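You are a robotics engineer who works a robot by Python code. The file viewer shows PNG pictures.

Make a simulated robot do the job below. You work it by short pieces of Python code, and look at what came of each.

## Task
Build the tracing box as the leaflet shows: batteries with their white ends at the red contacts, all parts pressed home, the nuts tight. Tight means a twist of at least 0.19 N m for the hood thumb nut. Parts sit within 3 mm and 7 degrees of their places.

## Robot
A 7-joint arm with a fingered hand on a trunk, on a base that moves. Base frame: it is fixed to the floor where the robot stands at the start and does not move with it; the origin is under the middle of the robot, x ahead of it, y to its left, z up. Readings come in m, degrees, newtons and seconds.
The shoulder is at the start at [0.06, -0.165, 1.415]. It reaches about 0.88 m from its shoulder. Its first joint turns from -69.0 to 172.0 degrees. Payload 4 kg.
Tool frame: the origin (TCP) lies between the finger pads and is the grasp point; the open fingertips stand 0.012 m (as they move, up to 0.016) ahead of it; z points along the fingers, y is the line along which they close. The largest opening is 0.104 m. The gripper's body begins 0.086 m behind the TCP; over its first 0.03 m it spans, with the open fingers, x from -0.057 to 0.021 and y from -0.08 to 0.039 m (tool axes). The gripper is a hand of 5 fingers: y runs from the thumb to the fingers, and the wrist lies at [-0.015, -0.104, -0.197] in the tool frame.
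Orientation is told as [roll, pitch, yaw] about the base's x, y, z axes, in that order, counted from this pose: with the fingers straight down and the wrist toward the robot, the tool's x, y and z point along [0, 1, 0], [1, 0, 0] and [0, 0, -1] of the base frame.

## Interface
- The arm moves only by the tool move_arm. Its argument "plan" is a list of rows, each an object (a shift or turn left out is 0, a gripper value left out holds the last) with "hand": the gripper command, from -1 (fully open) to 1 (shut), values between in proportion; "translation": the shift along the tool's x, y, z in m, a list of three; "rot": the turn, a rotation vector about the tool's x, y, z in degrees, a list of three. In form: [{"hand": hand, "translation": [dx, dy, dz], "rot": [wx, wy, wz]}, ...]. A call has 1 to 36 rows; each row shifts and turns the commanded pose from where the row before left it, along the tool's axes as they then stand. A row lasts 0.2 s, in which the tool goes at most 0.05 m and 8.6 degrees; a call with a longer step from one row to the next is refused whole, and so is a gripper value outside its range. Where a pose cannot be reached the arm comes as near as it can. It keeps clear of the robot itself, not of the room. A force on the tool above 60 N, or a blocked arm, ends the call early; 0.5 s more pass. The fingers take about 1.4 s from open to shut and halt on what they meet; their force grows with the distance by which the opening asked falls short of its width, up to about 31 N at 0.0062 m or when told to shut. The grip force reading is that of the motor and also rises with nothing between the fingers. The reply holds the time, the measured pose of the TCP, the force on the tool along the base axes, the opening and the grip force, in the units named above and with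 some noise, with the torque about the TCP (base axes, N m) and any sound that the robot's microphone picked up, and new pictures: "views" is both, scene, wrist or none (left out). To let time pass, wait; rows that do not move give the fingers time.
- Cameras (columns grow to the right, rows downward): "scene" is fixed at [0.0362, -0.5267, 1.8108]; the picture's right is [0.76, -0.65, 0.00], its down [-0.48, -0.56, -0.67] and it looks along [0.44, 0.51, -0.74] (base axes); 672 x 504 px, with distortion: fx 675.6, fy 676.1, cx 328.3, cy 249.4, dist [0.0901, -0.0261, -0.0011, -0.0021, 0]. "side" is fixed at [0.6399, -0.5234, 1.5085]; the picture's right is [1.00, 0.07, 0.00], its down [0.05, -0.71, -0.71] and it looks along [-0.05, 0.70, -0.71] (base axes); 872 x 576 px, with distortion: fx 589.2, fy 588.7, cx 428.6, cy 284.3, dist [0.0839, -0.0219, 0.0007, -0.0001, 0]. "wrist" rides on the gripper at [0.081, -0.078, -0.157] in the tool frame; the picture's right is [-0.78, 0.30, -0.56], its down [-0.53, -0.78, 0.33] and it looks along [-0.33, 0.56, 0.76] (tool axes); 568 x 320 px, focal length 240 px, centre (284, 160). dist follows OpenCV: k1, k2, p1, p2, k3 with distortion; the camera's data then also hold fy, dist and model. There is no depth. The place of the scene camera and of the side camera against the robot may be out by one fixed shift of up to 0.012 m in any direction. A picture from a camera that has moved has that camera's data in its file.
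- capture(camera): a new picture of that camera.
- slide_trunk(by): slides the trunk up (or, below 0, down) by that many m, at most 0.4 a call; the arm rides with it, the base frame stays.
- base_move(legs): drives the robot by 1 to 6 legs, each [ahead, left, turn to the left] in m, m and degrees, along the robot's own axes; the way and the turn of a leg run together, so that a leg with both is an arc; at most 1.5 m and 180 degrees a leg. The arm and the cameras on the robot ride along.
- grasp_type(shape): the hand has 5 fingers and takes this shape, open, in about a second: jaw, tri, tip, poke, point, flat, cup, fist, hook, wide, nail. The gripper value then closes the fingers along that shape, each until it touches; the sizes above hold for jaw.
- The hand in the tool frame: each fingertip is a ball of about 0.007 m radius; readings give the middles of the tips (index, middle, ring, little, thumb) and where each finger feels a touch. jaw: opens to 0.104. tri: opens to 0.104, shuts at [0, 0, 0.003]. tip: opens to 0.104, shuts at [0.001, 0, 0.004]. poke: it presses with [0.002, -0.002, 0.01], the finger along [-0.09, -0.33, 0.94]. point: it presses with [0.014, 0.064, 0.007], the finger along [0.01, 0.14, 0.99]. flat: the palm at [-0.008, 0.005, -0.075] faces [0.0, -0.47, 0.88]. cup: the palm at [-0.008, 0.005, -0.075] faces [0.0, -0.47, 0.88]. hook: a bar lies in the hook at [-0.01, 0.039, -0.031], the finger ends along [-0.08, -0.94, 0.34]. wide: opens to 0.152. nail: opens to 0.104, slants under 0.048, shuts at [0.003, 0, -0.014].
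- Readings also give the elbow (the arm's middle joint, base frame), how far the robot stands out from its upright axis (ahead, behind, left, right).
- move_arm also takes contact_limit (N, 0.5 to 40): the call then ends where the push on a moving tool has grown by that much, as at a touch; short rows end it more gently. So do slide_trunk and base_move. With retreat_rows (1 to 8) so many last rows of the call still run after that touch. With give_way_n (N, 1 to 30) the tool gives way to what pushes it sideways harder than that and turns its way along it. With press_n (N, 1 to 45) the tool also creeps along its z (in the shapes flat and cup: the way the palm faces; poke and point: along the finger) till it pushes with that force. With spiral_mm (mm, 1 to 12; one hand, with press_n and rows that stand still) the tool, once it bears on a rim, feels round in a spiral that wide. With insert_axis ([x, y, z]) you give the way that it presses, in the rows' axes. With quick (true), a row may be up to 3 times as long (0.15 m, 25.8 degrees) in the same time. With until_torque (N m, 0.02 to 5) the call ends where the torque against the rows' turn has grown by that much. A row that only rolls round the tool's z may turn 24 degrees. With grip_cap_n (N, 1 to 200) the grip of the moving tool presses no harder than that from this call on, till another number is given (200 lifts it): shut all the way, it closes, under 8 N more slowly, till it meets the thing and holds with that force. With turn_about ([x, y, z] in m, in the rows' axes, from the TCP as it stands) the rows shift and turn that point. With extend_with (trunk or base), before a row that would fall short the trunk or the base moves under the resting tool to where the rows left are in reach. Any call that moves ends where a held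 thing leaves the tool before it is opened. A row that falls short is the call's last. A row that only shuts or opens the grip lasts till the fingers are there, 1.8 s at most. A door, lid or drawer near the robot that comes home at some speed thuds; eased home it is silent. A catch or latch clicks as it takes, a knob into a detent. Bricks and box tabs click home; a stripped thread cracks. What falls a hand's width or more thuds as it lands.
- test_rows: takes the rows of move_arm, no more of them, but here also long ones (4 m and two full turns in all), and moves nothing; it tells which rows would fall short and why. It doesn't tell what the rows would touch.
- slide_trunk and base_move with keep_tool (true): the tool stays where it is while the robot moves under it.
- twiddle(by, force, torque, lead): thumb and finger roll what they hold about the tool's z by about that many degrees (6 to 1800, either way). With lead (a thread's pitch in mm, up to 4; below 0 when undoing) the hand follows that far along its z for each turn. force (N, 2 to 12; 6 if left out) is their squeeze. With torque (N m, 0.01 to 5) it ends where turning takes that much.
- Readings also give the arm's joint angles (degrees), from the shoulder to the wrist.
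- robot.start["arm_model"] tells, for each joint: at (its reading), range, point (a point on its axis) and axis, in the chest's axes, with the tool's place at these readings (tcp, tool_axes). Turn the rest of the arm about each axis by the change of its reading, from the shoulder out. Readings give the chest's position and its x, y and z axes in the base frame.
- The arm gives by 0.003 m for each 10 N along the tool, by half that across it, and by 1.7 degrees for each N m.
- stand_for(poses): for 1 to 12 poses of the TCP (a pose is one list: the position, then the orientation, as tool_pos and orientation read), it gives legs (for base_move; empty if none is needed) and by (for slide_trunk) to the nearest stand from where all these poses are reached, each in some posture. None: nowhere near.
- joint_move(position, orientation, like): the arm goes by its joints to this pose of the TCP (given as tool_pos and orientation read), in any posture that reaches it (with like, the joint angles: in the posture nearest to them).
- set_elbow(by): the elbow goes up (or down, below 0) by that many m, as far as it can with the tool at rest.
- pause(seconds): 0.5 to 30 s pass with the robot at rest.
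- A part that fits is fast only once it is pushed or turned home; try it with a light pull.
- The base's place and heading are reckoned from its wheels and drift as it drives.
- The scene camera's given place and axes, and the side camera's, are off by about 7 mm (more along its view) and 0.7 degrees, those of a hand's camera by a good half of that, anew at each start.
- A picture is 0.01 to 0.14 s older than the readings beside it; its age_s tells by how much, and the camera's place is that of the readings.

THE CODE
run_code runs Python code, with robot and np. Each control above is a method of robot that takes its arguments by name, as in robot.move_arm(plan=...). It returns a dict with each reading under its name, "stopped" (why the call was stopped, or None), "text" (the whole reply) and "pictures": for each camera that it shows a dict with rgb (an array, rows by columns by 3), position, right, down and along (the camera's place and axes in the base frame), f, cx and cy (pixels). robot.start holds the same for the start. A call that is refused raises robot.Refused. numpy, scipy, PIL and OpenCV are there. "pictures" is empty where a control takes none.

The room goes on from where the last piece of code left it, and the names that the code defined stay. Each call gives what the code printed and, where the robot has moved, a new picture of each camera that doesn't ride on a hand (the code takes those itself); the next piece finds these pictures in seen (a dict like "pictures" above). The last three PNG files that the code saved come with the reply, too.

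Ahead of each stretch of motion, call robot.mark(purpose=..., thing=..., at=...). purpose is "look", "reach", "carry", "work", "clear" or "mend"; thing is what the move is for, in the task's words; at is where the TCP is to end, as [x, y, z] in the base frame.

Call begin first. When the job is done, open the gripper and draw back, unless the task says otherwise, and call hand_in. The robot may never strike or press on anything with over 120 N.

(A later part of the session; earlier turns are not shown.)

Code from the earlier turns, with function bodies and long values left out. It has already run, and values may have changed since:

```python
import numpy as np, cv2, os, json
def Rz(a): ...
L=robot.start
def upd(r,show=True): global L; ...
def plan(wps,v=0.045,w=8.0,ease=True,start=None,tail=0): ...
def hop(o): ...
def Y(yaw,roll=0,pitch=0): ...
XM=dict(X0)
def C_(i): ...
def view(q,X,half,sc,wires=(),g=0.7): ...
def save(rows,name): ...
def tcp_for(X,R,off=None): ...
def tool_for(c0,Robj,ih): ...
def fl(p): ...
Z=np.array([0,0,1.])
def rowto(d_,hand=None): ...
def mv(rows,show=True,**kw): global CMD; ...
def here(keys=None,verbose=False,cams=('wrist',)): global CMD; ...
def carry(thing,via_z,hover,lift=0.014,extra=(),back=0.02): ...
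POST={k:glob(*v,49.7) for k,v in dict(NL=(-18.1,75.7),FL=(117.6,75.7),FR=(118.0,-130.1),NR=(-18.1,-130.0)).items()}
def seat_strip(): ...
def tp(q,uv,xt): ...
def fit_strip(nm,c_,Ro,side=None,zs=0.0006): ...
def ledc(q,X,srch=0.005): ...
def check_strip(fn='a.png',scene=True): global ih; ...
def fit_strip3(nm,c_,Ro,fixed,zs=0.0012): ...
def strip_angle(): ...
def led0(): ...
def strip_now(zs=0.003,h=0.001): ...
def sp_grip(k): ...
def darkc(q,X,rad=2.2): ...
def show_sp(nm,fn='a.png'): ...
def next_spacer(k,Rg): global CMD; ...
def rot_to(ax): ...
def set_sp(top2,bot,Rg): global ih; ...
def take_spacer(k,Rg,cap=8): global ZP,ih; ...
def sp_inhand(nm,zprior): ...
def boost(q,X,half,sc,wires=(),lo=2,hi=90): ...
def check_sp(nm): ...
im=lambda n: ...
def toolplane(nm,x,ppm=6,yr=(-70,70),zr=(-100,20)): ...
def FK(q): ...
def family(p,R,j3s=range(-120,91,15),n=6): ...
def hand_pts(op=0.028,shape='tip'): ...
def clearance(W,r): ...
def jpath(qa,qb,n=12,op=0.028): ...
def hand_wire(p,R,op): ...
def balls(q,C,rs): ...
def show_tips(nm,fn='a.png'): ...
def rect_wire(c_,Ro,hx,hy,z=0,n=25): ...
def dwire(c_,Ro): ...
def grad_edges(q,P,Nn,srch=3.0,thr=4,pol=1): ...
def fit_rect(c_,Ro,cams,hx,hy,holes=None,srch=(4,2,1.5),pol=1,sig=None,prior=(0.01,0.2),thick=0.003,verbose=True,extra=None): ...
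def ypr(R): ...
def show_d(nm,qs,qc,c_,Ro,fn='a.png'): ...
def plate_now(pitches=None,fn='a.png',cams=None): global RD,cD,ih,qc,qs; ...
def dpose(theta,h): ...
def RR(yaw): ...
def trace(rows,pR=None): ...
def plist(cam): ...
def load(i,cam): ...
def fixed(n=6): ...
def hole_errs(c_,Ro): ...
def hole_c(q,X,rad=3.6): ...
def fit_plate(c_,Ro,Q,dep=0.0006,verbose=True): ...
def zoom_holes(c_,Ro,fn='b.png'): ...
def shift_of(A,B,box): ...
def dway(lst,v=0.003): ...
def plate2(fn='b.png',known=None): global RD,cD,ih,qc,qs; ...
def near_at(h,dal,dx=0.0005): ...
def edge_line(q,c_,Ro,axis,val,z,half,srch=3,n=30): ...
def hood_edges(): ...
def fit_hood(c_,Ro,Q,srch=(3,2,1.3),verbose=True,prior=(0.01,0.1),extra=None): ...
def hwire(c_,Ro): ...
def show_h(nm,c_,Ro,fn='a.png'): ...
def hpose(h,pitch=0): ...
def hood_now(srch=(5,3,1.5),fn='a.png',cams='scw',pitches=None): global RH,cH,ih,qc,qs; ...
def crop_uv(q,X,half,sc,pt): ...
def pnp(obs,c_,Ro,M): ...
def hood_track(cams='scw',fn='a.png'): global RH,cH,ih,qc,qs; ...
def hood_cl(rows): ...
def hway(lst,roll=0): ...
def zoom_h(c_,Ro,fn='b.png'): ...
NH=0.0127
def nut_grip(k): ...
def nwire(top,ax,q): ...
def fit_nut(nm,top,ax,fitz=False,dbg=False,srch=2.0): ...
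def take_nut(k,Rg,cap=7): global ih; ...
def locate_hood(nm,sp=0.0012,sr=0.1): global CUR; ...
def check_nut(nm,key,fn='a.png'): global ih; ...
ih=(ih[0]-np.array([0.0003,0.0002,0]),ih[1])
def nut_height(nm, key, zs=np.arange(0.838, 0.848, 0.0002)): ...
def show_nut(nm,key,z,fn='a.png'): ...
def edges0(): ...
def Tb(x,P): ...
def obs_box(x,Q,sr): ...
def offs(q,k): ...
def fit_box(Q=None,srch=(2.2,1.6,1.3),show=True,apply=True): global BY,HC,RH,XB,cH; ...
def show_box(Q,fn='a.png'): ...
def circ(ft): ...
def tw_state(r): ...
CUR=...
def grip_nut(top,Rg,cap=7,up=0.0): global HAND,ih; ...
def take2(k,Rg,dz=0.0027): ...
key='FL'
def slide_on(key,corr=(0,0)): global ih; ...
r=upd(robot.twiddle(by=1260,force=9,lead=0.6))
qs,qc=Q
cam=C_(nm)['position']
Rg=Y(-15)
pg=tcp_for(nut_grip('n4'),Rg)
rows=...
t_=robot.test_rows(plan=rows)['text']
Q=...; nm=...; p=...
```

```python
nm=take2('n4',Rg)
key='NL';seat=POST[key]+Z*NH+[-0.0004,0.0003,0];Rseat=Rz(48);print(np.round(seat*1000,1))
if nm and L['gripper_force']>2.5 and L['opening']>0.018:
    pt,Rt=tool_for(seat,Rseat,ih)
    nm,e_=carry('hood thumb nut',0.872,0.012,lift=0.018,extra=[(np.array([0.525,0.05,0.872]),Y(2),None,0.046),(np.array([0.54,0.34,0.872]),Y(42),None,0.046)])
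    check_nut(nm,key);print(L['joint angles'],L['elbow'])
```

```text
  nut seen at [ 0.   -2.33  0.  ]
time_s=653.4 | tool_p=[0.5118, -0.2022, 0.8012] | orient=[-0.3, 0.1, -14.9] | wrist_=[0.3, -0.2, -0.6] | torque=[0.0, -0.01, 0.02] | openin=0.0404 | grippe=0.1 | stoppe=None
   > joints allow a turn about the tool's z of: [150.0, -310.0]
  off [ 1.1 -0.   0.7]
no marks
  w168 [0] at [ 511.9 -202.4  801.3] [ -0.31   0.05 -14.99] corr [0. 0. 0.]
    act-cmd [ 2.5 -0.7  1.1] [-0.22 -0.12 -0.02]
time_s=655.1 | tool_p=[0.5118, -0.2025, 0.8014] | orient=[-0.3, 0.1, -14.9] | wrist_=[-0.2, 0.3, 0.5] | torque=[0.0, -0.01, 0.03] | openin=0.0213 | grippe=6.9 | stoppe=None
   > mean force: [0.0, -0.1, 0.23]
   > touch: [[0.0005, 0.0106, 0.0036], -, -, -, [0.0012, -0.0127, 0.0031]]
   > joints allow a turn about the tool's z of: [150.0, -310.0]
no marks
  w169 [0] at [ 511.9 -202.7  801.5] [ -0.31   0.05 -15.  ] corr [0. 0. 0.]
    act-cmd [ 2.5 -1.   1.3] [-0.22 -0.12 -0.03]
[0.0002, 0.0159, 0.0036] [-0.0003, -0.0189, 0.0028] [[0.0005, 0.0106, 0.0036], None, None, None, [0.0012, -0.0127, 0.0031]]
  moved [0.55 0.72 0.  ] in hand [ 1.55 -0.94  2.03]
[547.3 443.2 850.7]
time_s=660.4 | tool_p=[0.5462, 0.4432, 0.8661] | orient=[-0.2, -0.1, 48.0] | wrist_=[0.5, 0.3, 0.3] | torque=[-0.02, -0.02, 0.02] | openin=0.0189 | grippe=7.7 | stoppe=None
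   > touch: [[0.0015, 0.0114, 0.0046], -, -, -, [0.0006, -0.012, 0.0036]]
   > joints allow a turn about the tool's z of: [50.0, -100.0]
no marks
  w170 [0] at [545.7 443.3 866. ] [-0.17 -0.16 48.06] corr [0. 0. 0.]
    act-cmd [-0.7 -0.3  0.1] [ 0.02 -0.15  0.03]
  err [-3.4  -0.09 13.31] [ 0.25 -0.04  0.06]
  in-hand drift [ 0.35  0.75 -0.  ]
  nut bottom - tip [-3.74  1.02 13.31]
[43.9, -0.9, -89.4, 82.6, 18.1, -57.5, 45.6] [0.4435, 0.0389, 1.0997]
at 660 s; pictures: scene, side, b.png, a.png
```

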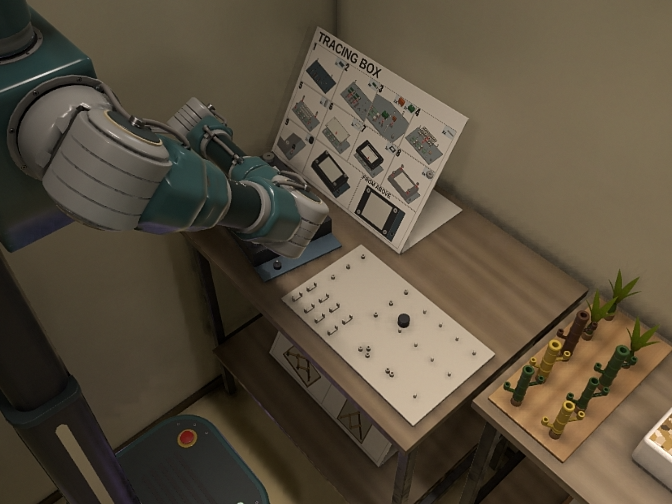

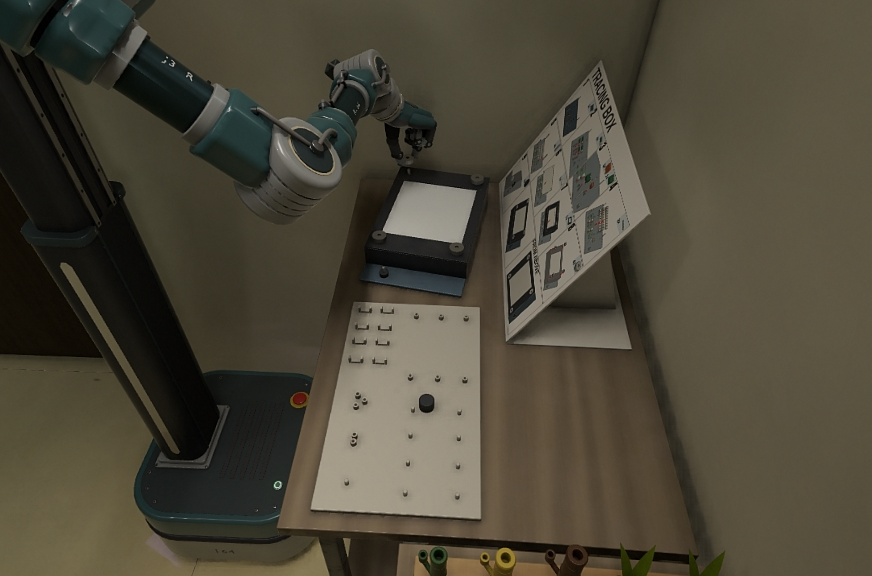

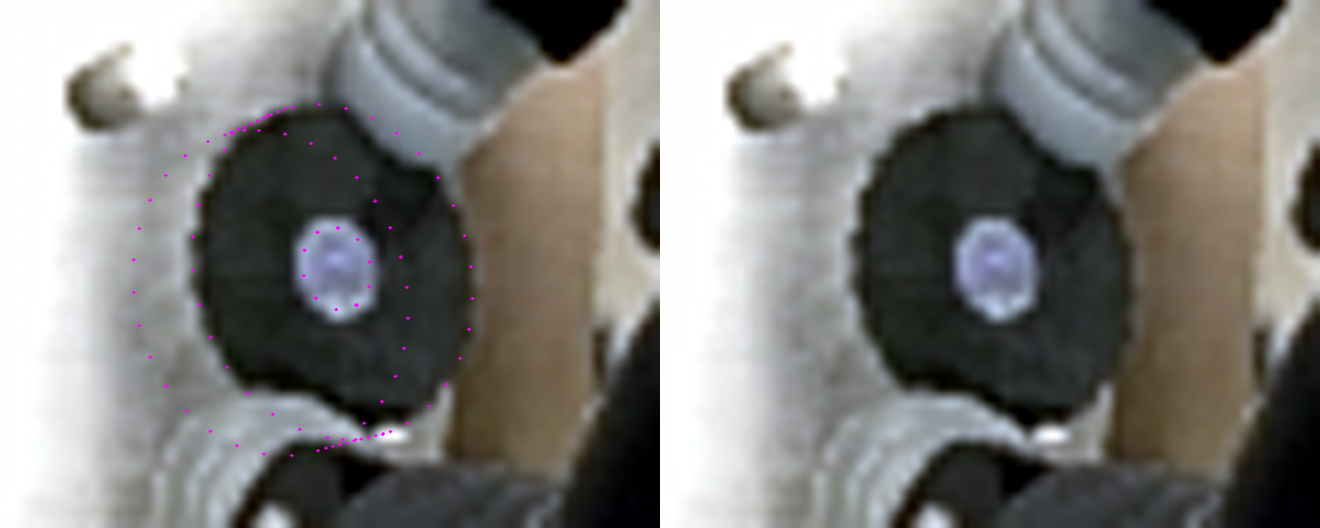

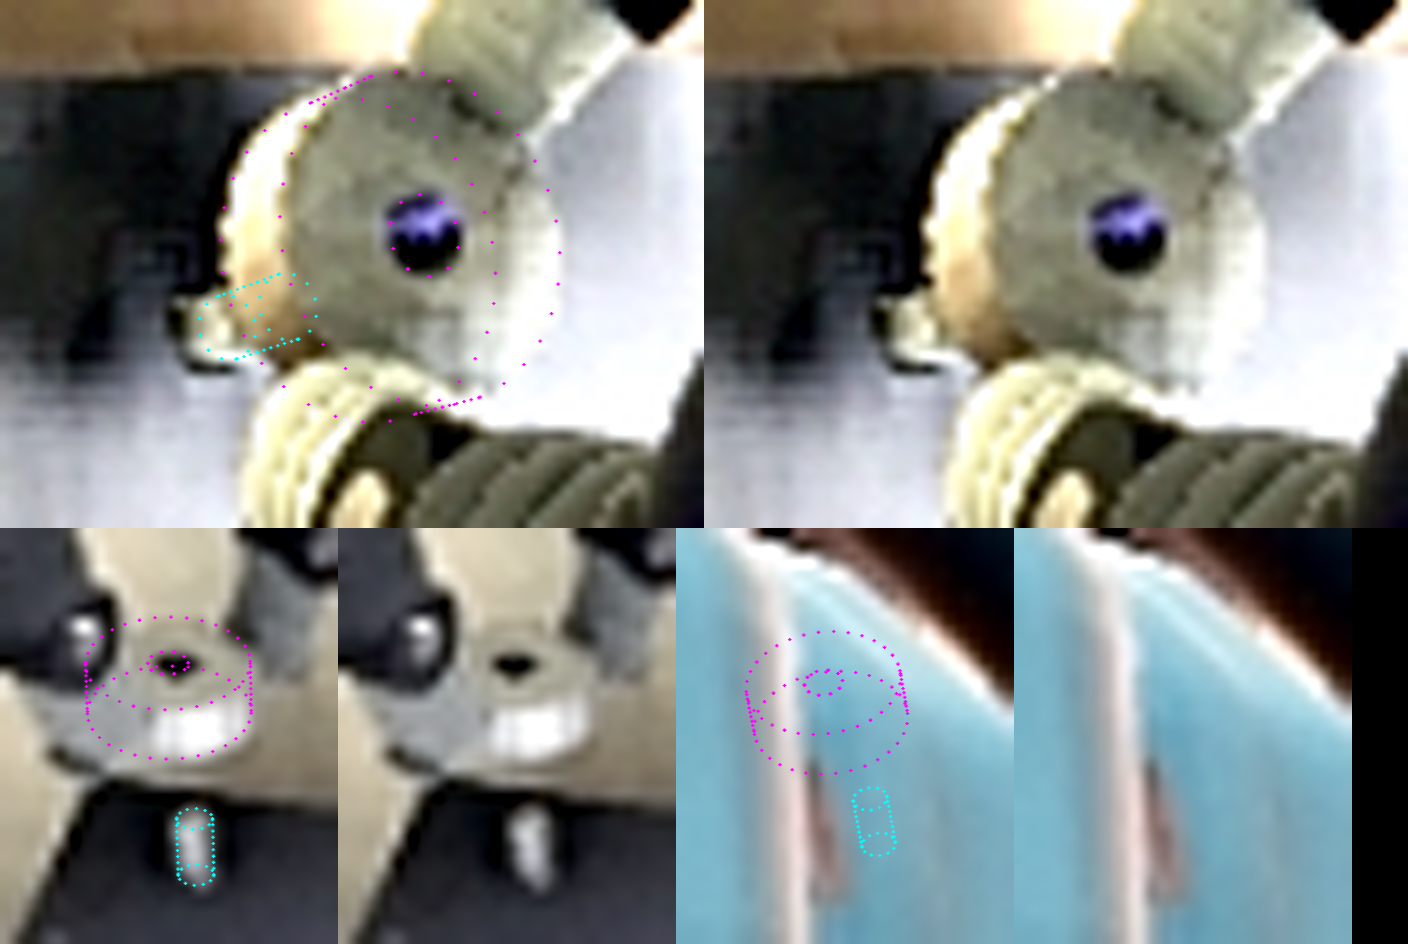

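```python
seat=seat+[-0.0004,0,0]
nm=slide_on(key)
```

```text
time_s=661.4 | tool_p=[0.5499, 0.4409, 0.8563] | orient=[-0.2, 0.0, 48.0] | wrist_=[0.1, 0.0, -0.4] | torque=[0.0, -0.02, -0.01] | openin=0.0189 | grippe=7.1 | stoppe=None
   > touch: [[0.0018, 0.0113, 0.0041], -, -, -, [0.0011, -0.0124, 0.0027]]
   > joints allow a turn about the tool's z of: [50.0, -100.0]
no marks
  w171 [0] at [549.7 441.7 856.4] [-0.15 -0.12 48.03] corr [0. 0. 0.]
    act-cmd [ 0.6 -0.7  0.9] [ 0.26 -0.15  0.06]
  err [ 1.31 -0.16  3.71] [0.24 0.   0.03]
  off [ 1.23 -0.24  3.71]
  in-hand drift [0. 0. 0.]
  nut bottom - tip [0.4  0.18 3.71]
time_s=663.6 | tool_p=[0.5493, 0.4416, 0.8468] | orient=[-0.4, 0.0, 48.1] | wrist_=[-2.0, 0.9, 0.7] | torque=[0.01, 0.01, 0.01] | openin=0.0188 | grippe=7.1 | stoppe=stopped in row 7: the force on the tool changed by as much as was asked; the commanded pose now lies on the row's line, as far along as the tool got
   > touch: [[0.0006, 0.0122, 0.0038], -, -, -, [0.002, -0.0136, 0.0031]]
   > joints allow a turn about the tool's z of: [50.0, -90.0]
   > stopped in row 7: the force on the tool changed by as much as was asked; the commanded pose now lies on the row's line, as far along as the tool got
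no marks
  w172 [0] at [549.  442.5 846.1] [-0.38 -0.   48.1 ] corr [0. 0. 0.]
    cmd reset
  err [ 0.42  0.59 -6.59] [-0.   -0.08  0.1 ]
  in-hand drift [ 0.49 -0.09 -0.  ]
  nut bottom - tip [-0.87  0.94 -6.59]
at 664 s; pictures: scene, side, b.png, a.png
```

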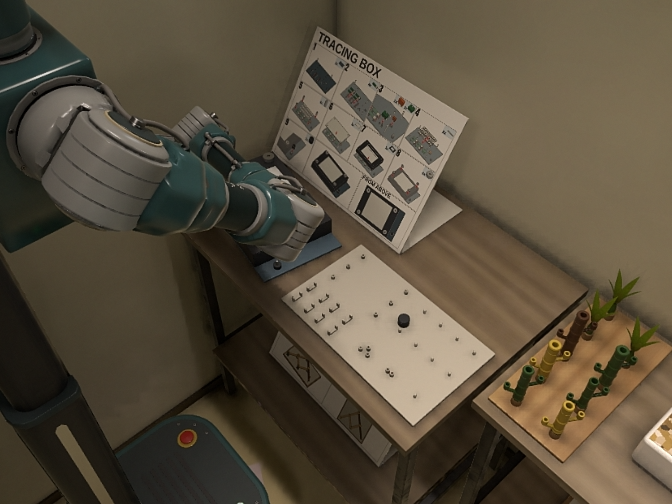

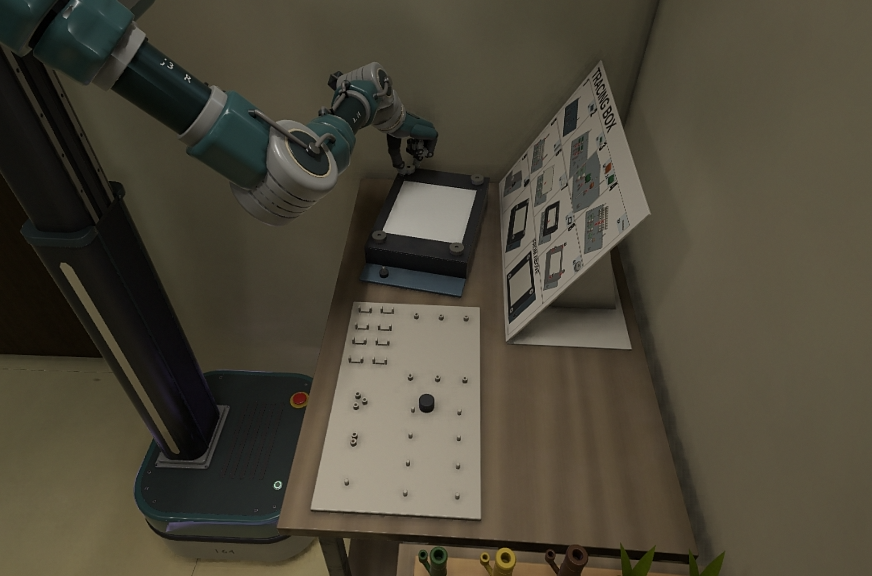

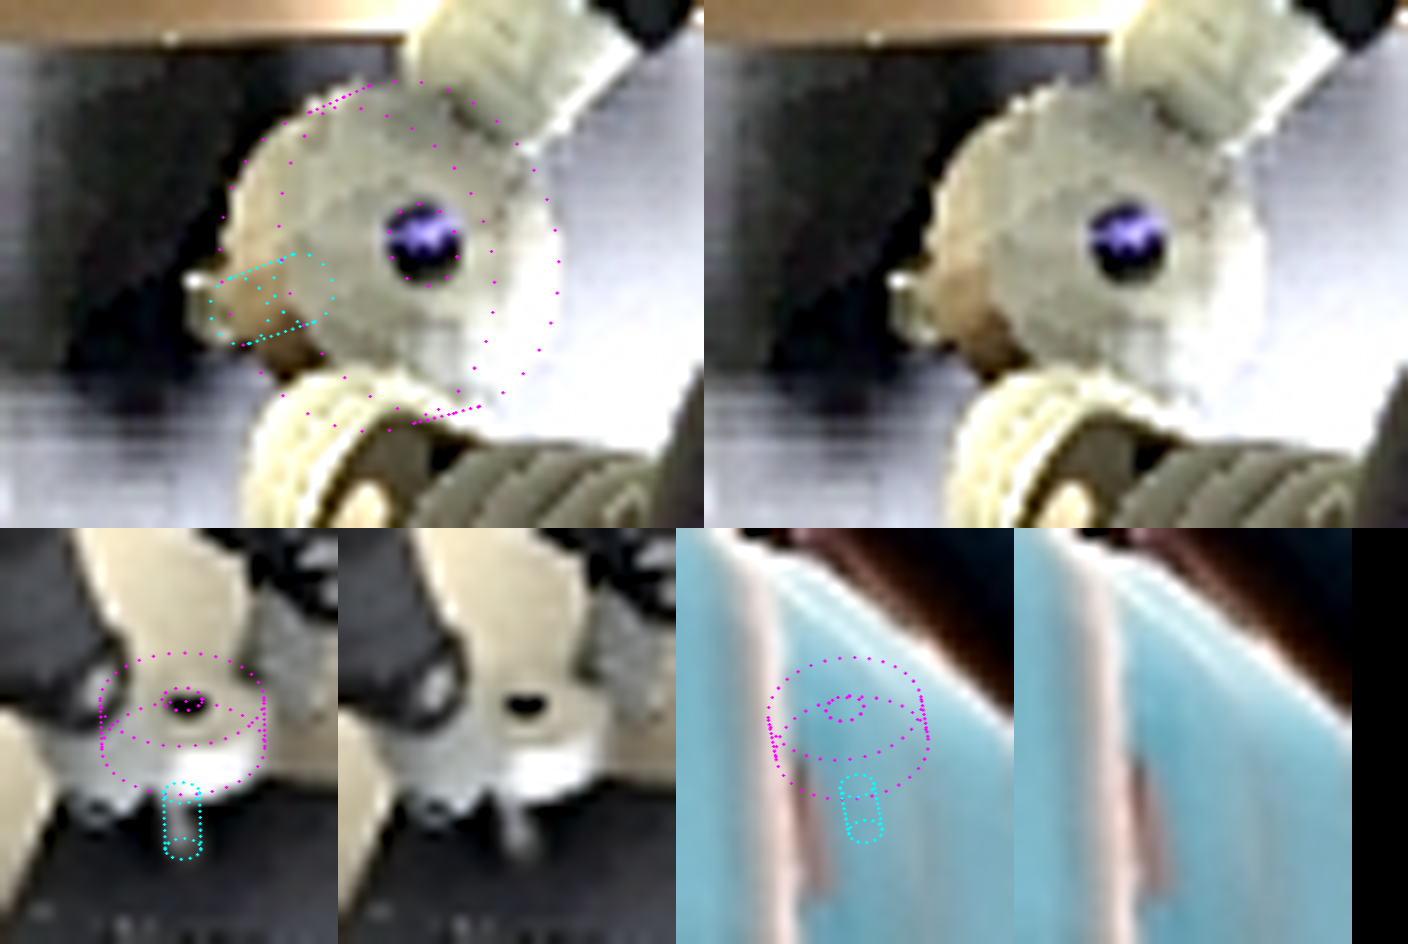

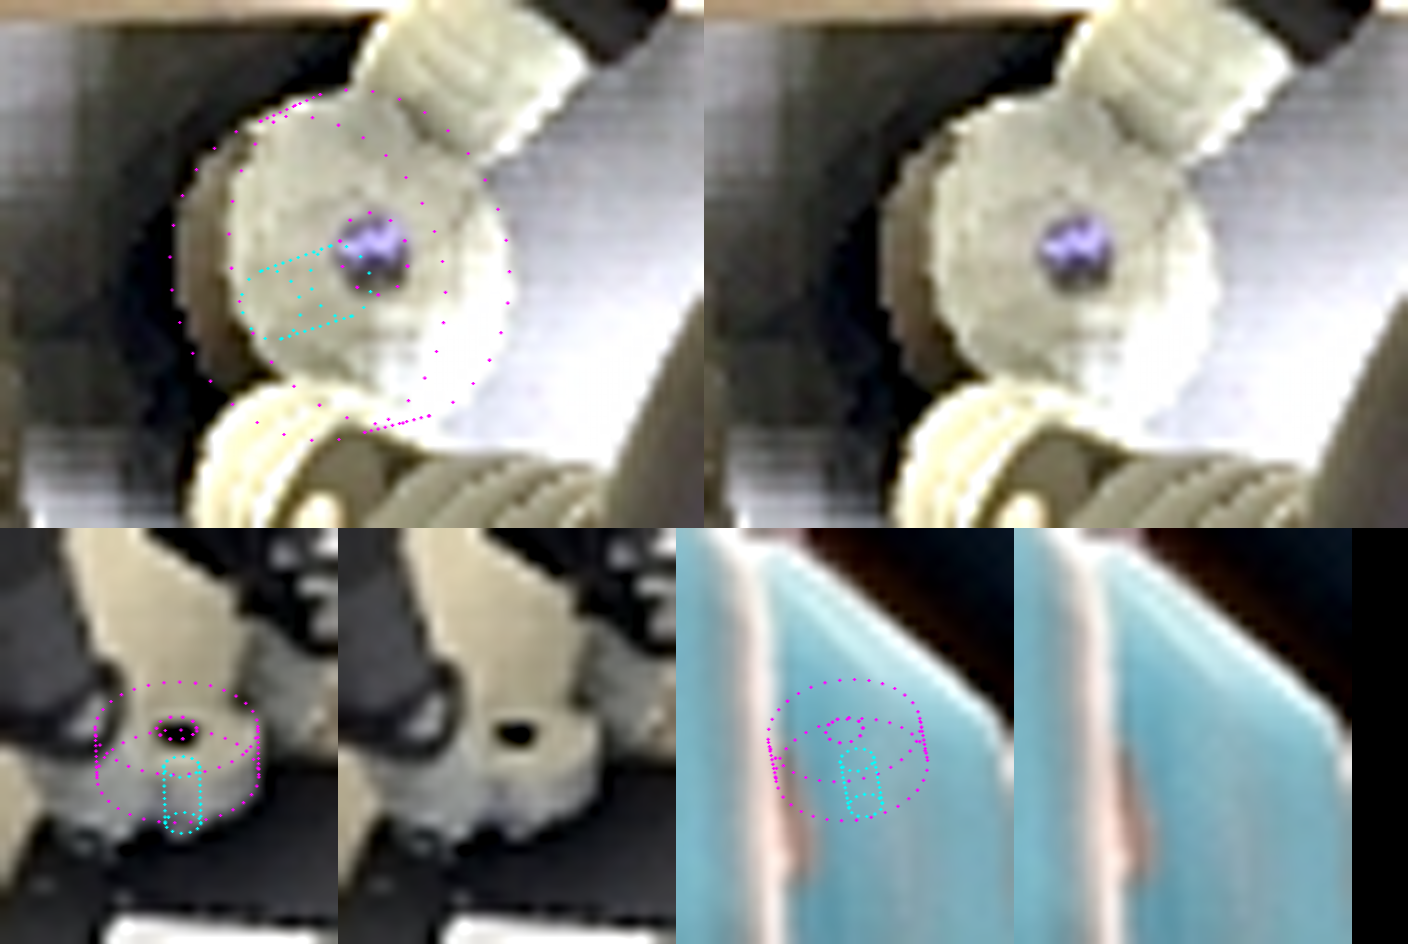

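```python
p,R=CUR
robot.mark(purpose='work',thing='hood thumb nut',at=fl(np.r_[p[:2],0.8412]))
HAND=hop(0.031)
mv([{'hand':HAND},rowto(R@np.array([0.0014,0.0002,0])-Z*0.0032)],show=False)
nm,p,R=here();t2=fit_nut(nm,np.r_[POST[key][:2],0.8437],Z,srch=2.4);print('nut in tool',np.round(R.T@(t2-p)*1000,2),L['wrist_force'])
if abs((R.T@(t2-p))[0])<0.002 and 0.8412<p[2]<0.8445:
    r=upd(robot.twiddle(by=515,force=8)); CMD=None
    print(r['text'])
    nm,p,R=here()
show_nut(nm,key,0.8422)
```

```text
no marks
  w173 [0] at [549.2 442.4 842.1] [-0.36  0.09 48.07] corr [0. 0. 0.]
    act-cmd [ 1.1 -1.2 -0.8] [-0.06  0.08 -0.02]
nut in tool [ 2.1  -0.53 -1.6 ] [0.1, -0.1, 0.6]
at 665 s; pictures: scene, side, a.png
```

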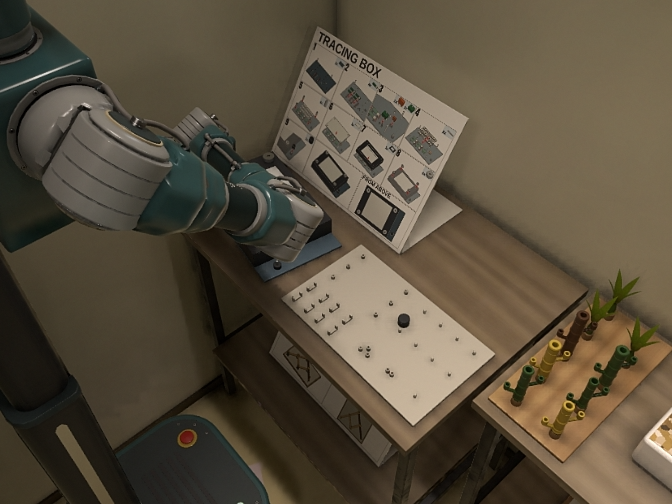

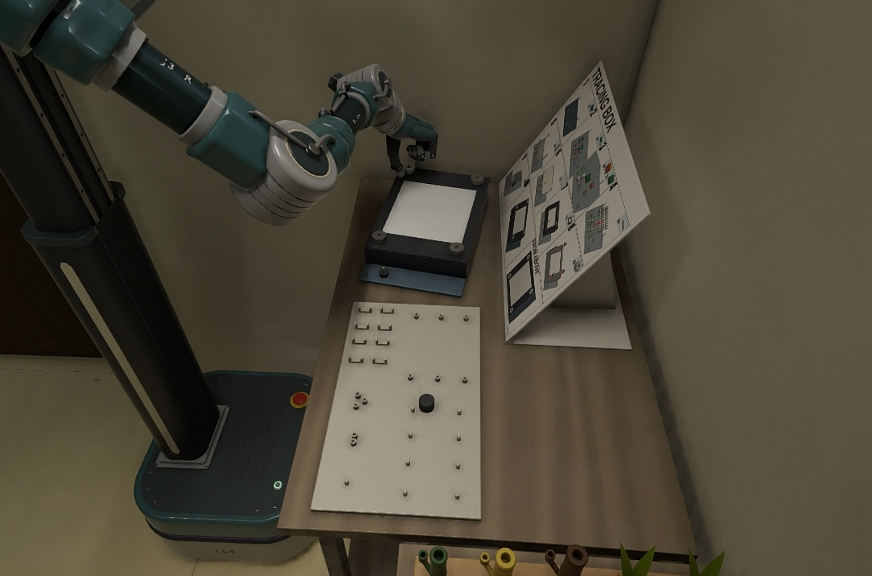

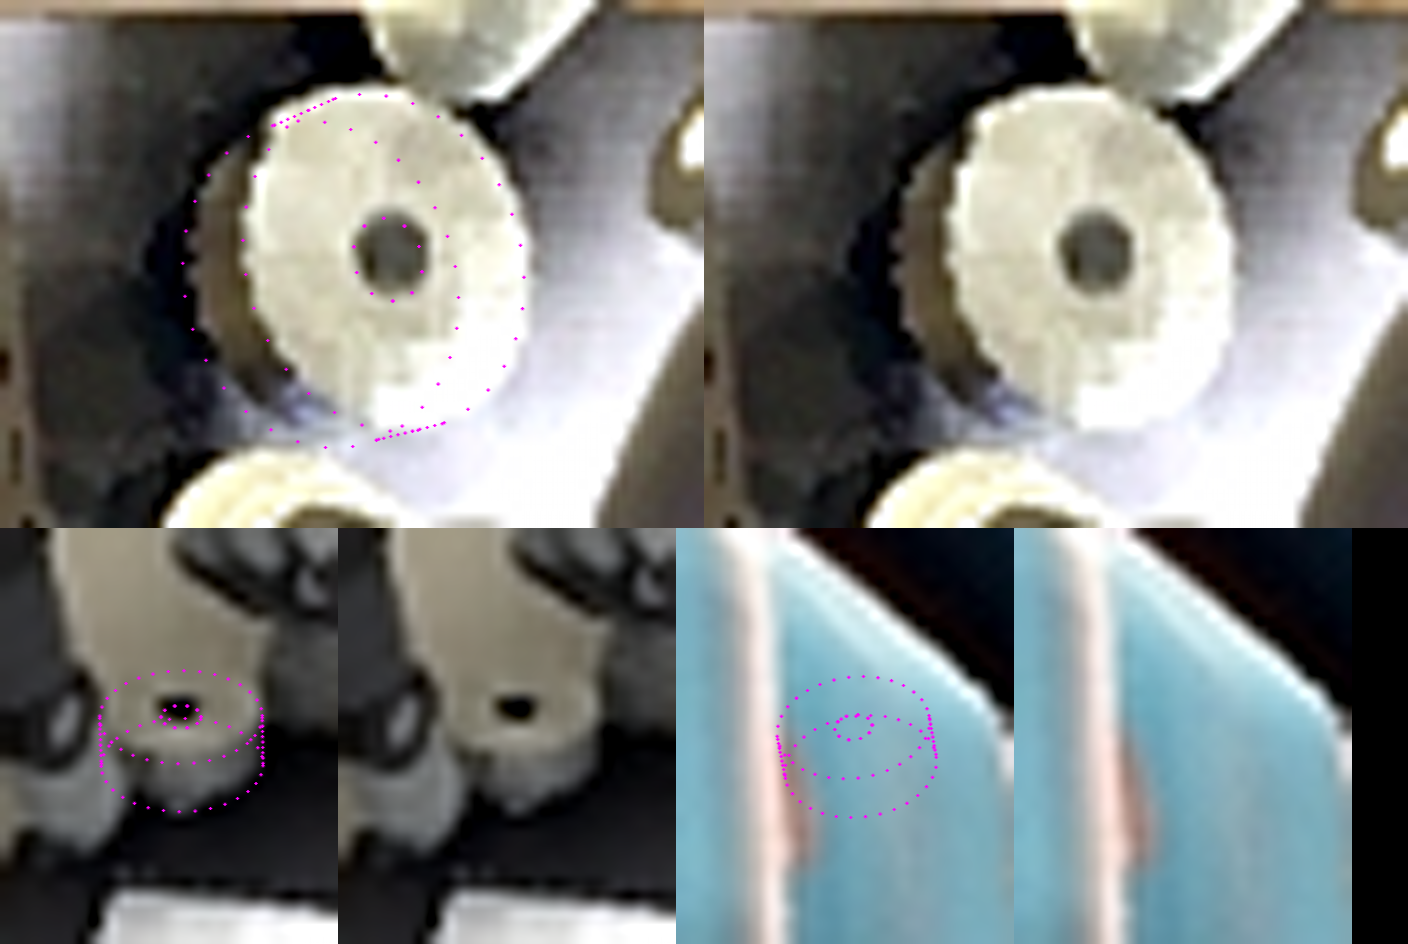

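```python
p,R=CUR
mv([rowto(R@np.array([0.0016,0,0]))],show=False)
nm,p,R=here();t2=fit_nut(nm,np.r_[POST[key][:2],0.8440],Z,srch=2.4);print('nut in tool',np.round(R.T@(t2-p)*1000,2),L['wrist_force'])
r=upd(robot.twiddle(by=515,force=8)); CMD=None
print(r['text'])
nm,p,R=here()
show_nut(nm,key,0.8422)
```

```text
no marks
  w174 [0] at [546.6 443.6 841.8] [-0.39  0.13 48.06] corr [0. 0. 0.]
    act-cmd [-0.3 -1.  -1.1] [-0.11  0.08 -0.04]
nut in tool [ 0.13 -1.16 -2.19] [0.4, -0.2, 0.6]
time_s=692.5 | tool_p=[0.5469, 0.4429, 0.8435] | orient=[-0.4, 0.1, 48.1] | wrist_=[0.4, -0.1, -0.5] | torque=[0.0, -0.02, 0.01] | openin=0.0317 | grippe=0.0 | stoppe=None
   > mean force: [-0.17, 0.52, 0.06]
   > fingers rolled: 506.0
   > strokes: 12
time_s: 692.5
tool_pos: [0.5469, 0.4429, 0.8435]
orientation: [-0.4, 0.1, 48.1]
wrist_force: [0.4, -0.1, -0.5]
mean force: [-0.17, 0.52, 0.06]
torque: [0.0, -0.02, 0.01]
opening: 0.0317
gripper_force: 0.0
shape: tip
fingertips: [[0.0035, 0.021, 0.004], [-0.0083, -0.0021, -0.0506], [-0.0252, -0.0049, -0.0587], [-0.037, -0.0068, -0.0643], [-0.0013, -0.0242, 0.0017]]
joint angles: [42.2, -1.8, -89.9, 78.6, 16.9, -54.6, 45.1]
elbow: [0.4356, 0.044, 1.0932]
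trunk travel left (down, up): [-0.841, 0.069]
robot x, y, heading: [0.1472, 0.1735, 0.3]
stands out: [0.461, 0.24, 0.307, 0.24]
chest position: [0.1518, 0.1785, 1.3458]
chest axes: [[1.0, 0.0025, -0.0021], [-0.0025, 1.0, 0.0002], [0.0021, -0.0002, 1.0]]
fingers rolled: 506.0
strokes: 12
no marks
  w175 [0] at [546.6 443.1 843.3] [-0.39  0.14 48.05] corr [0. 0. 0.]
    cmd reset
at 692 s; pictures: scene, side, a.png
```

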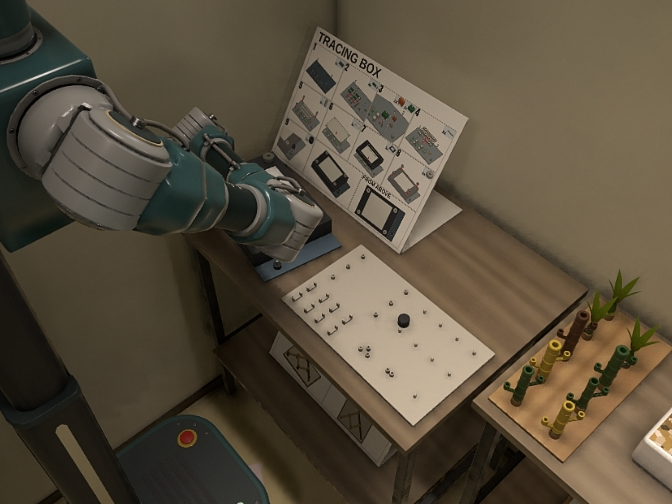

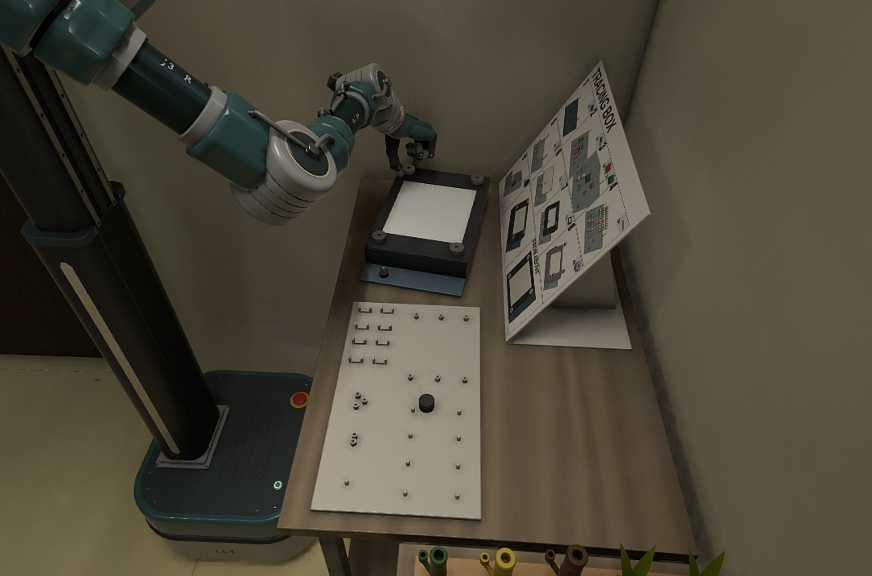

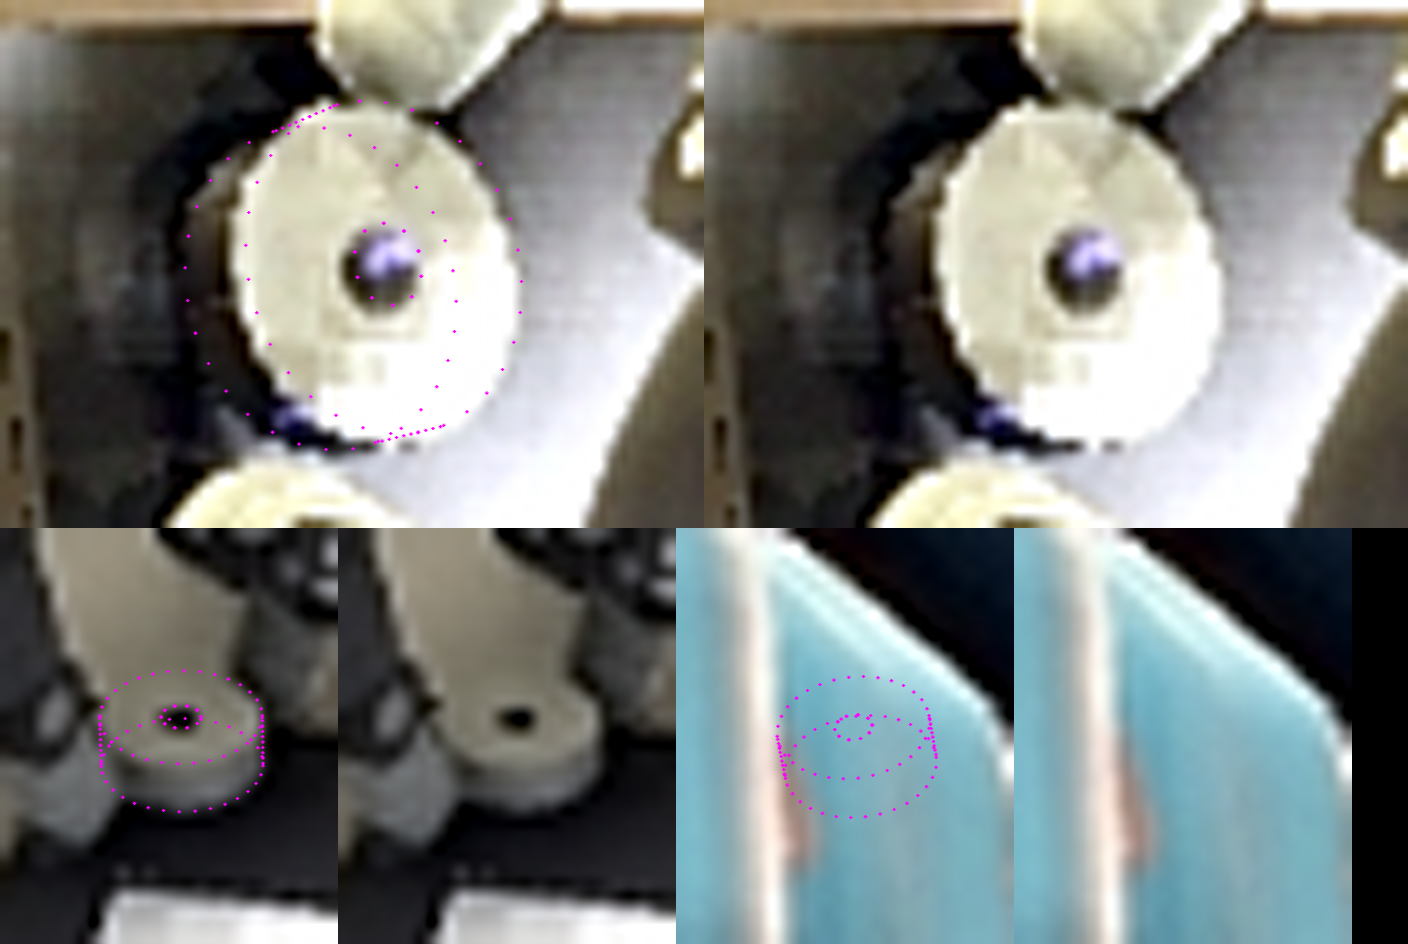

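```python
mv([rowto(-Z*0.0018)],show=False)
nm,p,R=here()
r=upd(robot.twiddle(by=515,force=9)); CMD=None
print(r['text'])
nm,p,R=here()
show_nut(nm,key,0.8404);Q=fit_box(show=False)
```

```text
no marks
  w176 [0] at [546.1 444.  841.4] [-0.35  0.1  48.04] corr [0. 0. 0.]
    act-cmd [-0.5  0.9 -0.2] [ 0.05  0.01 -0.01]
time_s=719.8 | tool_p=[0.547, 0.4429, 0.8416] | orient=[-0.4, 0.1, 48.1] | wrist_=[-0.4, 0.7, -0.1] | torque=[-0.01, -0.03, 0.01] | openin=0.0319 | grippe=0.0 | stoppe=None
   > mean force: [0.28, 0.28, 0.01]
   > fingers rolled: 511.0
   > strokes: 12
time_s: 719.8
tool_pos: [0.547, 0.4429, 0.8416]
orientation: [-0.4, 0.1, 48.1]
wrist_force: [-0.4, 0.7, -0.1]
mean force: [0.28, 0.28, 0.01]
torque: [-0.01, -0.03, 0.01]
opening: 0.0319
gripper_force: 0.0
shape: tip
fingertips: [[0.008, 0.0197, 0.0038], [-0.0094, -0.0024, -0.051], [-0.0244, -0.0057, -0.0593], [-0.0357, -0.0072, -0.0655], [-0.0075, -0.0215, 0.0018]]
joint angles: [42.1, -1.9, -89.9, 78.2, 16.8, -54.3, 45.0]
elbow: [0.4348, 0.0458, 1.0956]
trunk travel left (down, up): [-0.841, 0.069]
robot x, y, heading: [0.1472, 0.1735, 0.3]
stands out: [0.461, 0.24, 0.311, 0.24]
chest position: [0.1519, 0.1785, 1.3458]
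chest axes: [[1.0, 0.0025, -0.0021], [-0.0025, 1.0, 0.0003], [0.0021, -0.0002, 1.0]]
fingers rolled: 511.0
strokes: 12
no marks
  w177 [0] at [546.1 443.8 841.1] [-0.34  0.1  48.03] corr [0. 0. 0.]
    cmd reset
  box [-8.73  1.46] -2.39 change [ 0.14 -0.05] -0.08
at 720 s; pictures: scene, side, a.png
```

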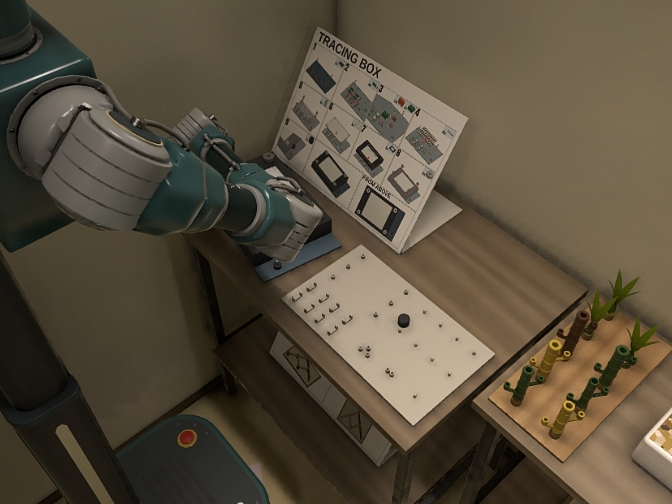

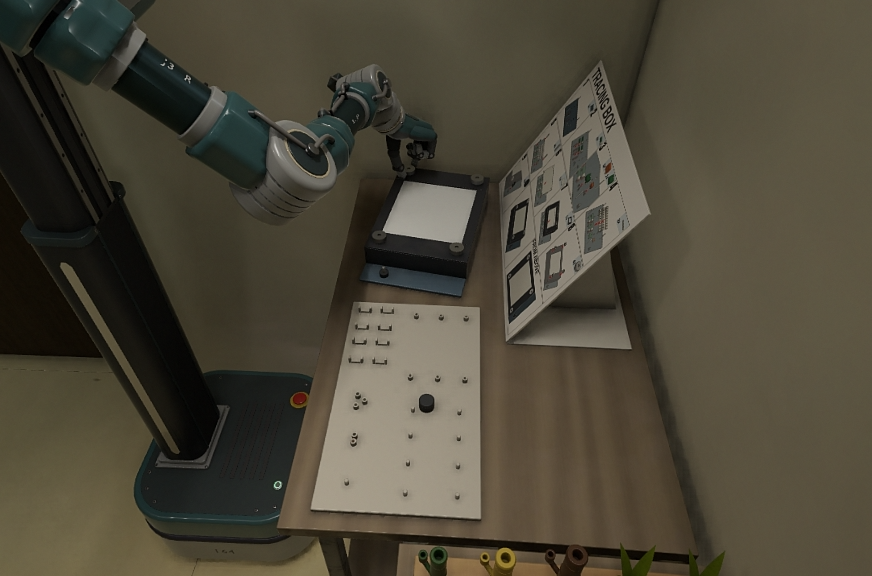

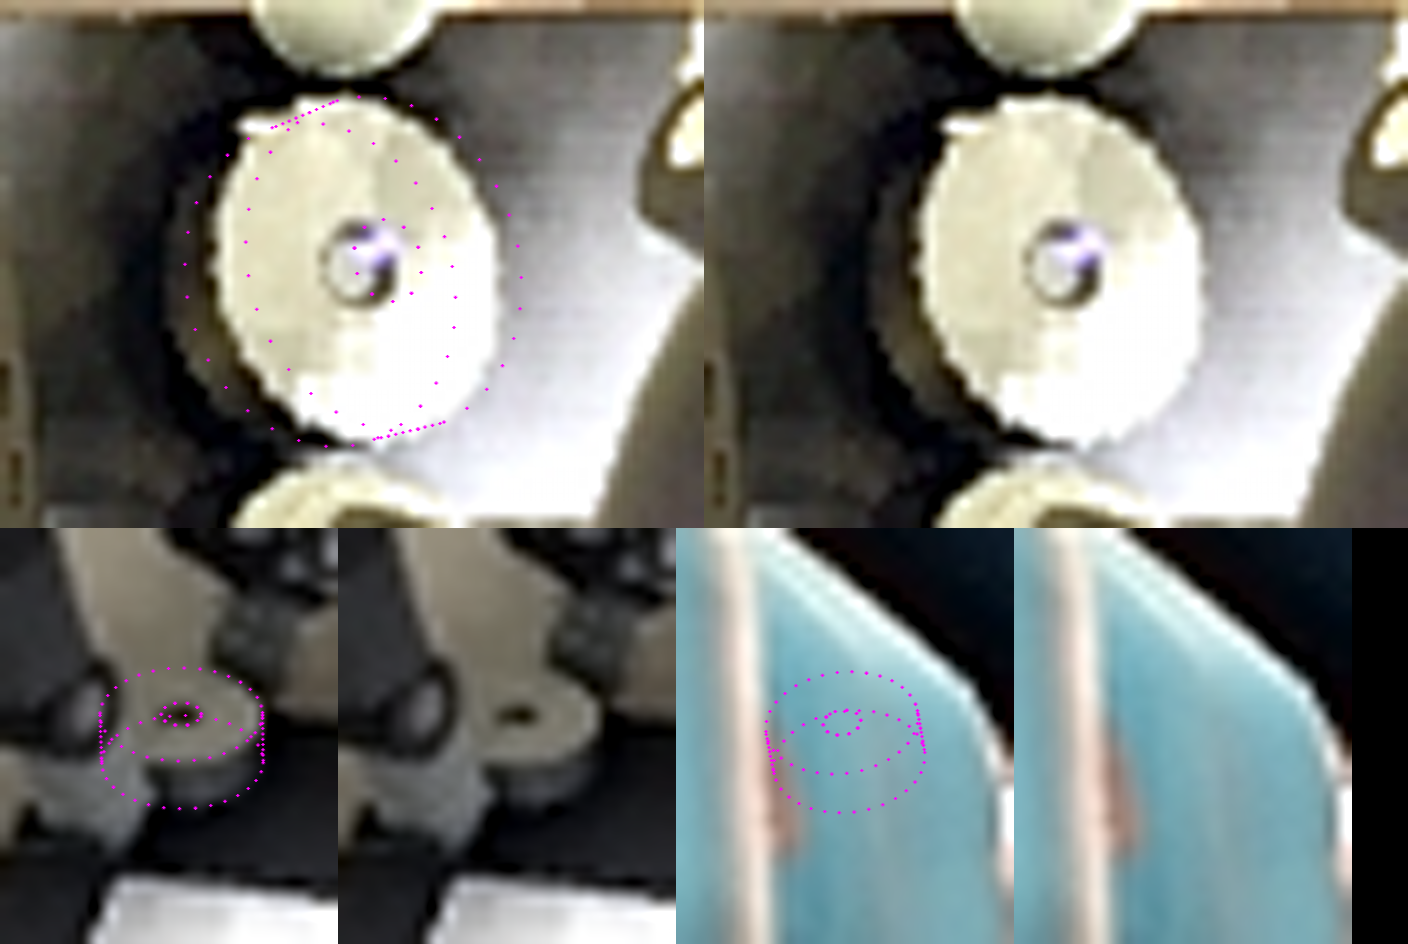

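```python
r=upd(robot.twiddle(by=300,force=10)); CMD=None
print(r['text'])
nm,p,R=here()
show_nut(nm,key,0.8400);Q=fit_box(show=False)
```

```text
time_s=729.0 | tool_p=[0.5469, 0.4429, 0.8415] | orient=[-0.4, 0.1, 48.1] | wrist_=[0.7, -0.3, 0.4] | torque=[-0.02, 0.02, 0.0] | openin=0.0285 | grippe=0.0 | stoppe=it turns too hard, or the strokes slip, at about 0.14 N m
   > mean force: [-0.05, -0.21, 0.07]
   > fingers rolled: 97.0
   > strokes: 3
time_s: 729.0
tool_pos: [0.5469, 0.4429, 0.8415]
orientation: [-0.4, 0.1, 48.1]
wrist_force: [0.7, -0.3, 0.4]
mean force: [-0.05, -0.21, 0.07]
torque: [-0.02, 0.02, 0.0]
opening: 0.0285
gripper_force: 0.0
shape: tip
fingertips: [[0.0005, 0.0218, 0.0044], [-0.0088, -0.0017, -0.051], [-0.0246, -0.0058, -0.0584], [-0.0369, -0.0077, -0.0645], [-0.0016, -0.0222, 0.003]]
joint angles: [42.1, -1.9, -89.9, 78.2, 16.8, -54.3, 45.0]
elbow: [0.4348, 0.0458, 1.0956]
trunk travel left (down, up): [-0.841, 0.069]
robot x, y, heading: [0.1472, 0.1735, 0.3]
stands out: [0.461, 0.24, 0.307, 0.24]
chest position: [0.1519, 0.1784, 1.3458]
chest axes: [[1.0, 0.0026, -0.0021], [-0.0026, 1.0, 0.0003], [0.0021, -0.0003, 1.0]]
fingers rolled: 97.0
strokes: 3
stopped: it turns too hard, or the strokes slip, at about 0.14 N m
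no marks
  w178 [0] at [546.  443.8 841. ] [-0.34  0.1  48.04] corr [0. 0. 0.]
    cmd reset
  box [-8.72  1.47] -2.4 change [0.01 0.  ] -0.01
at 729 s; pictures: scene, side, a.png
```

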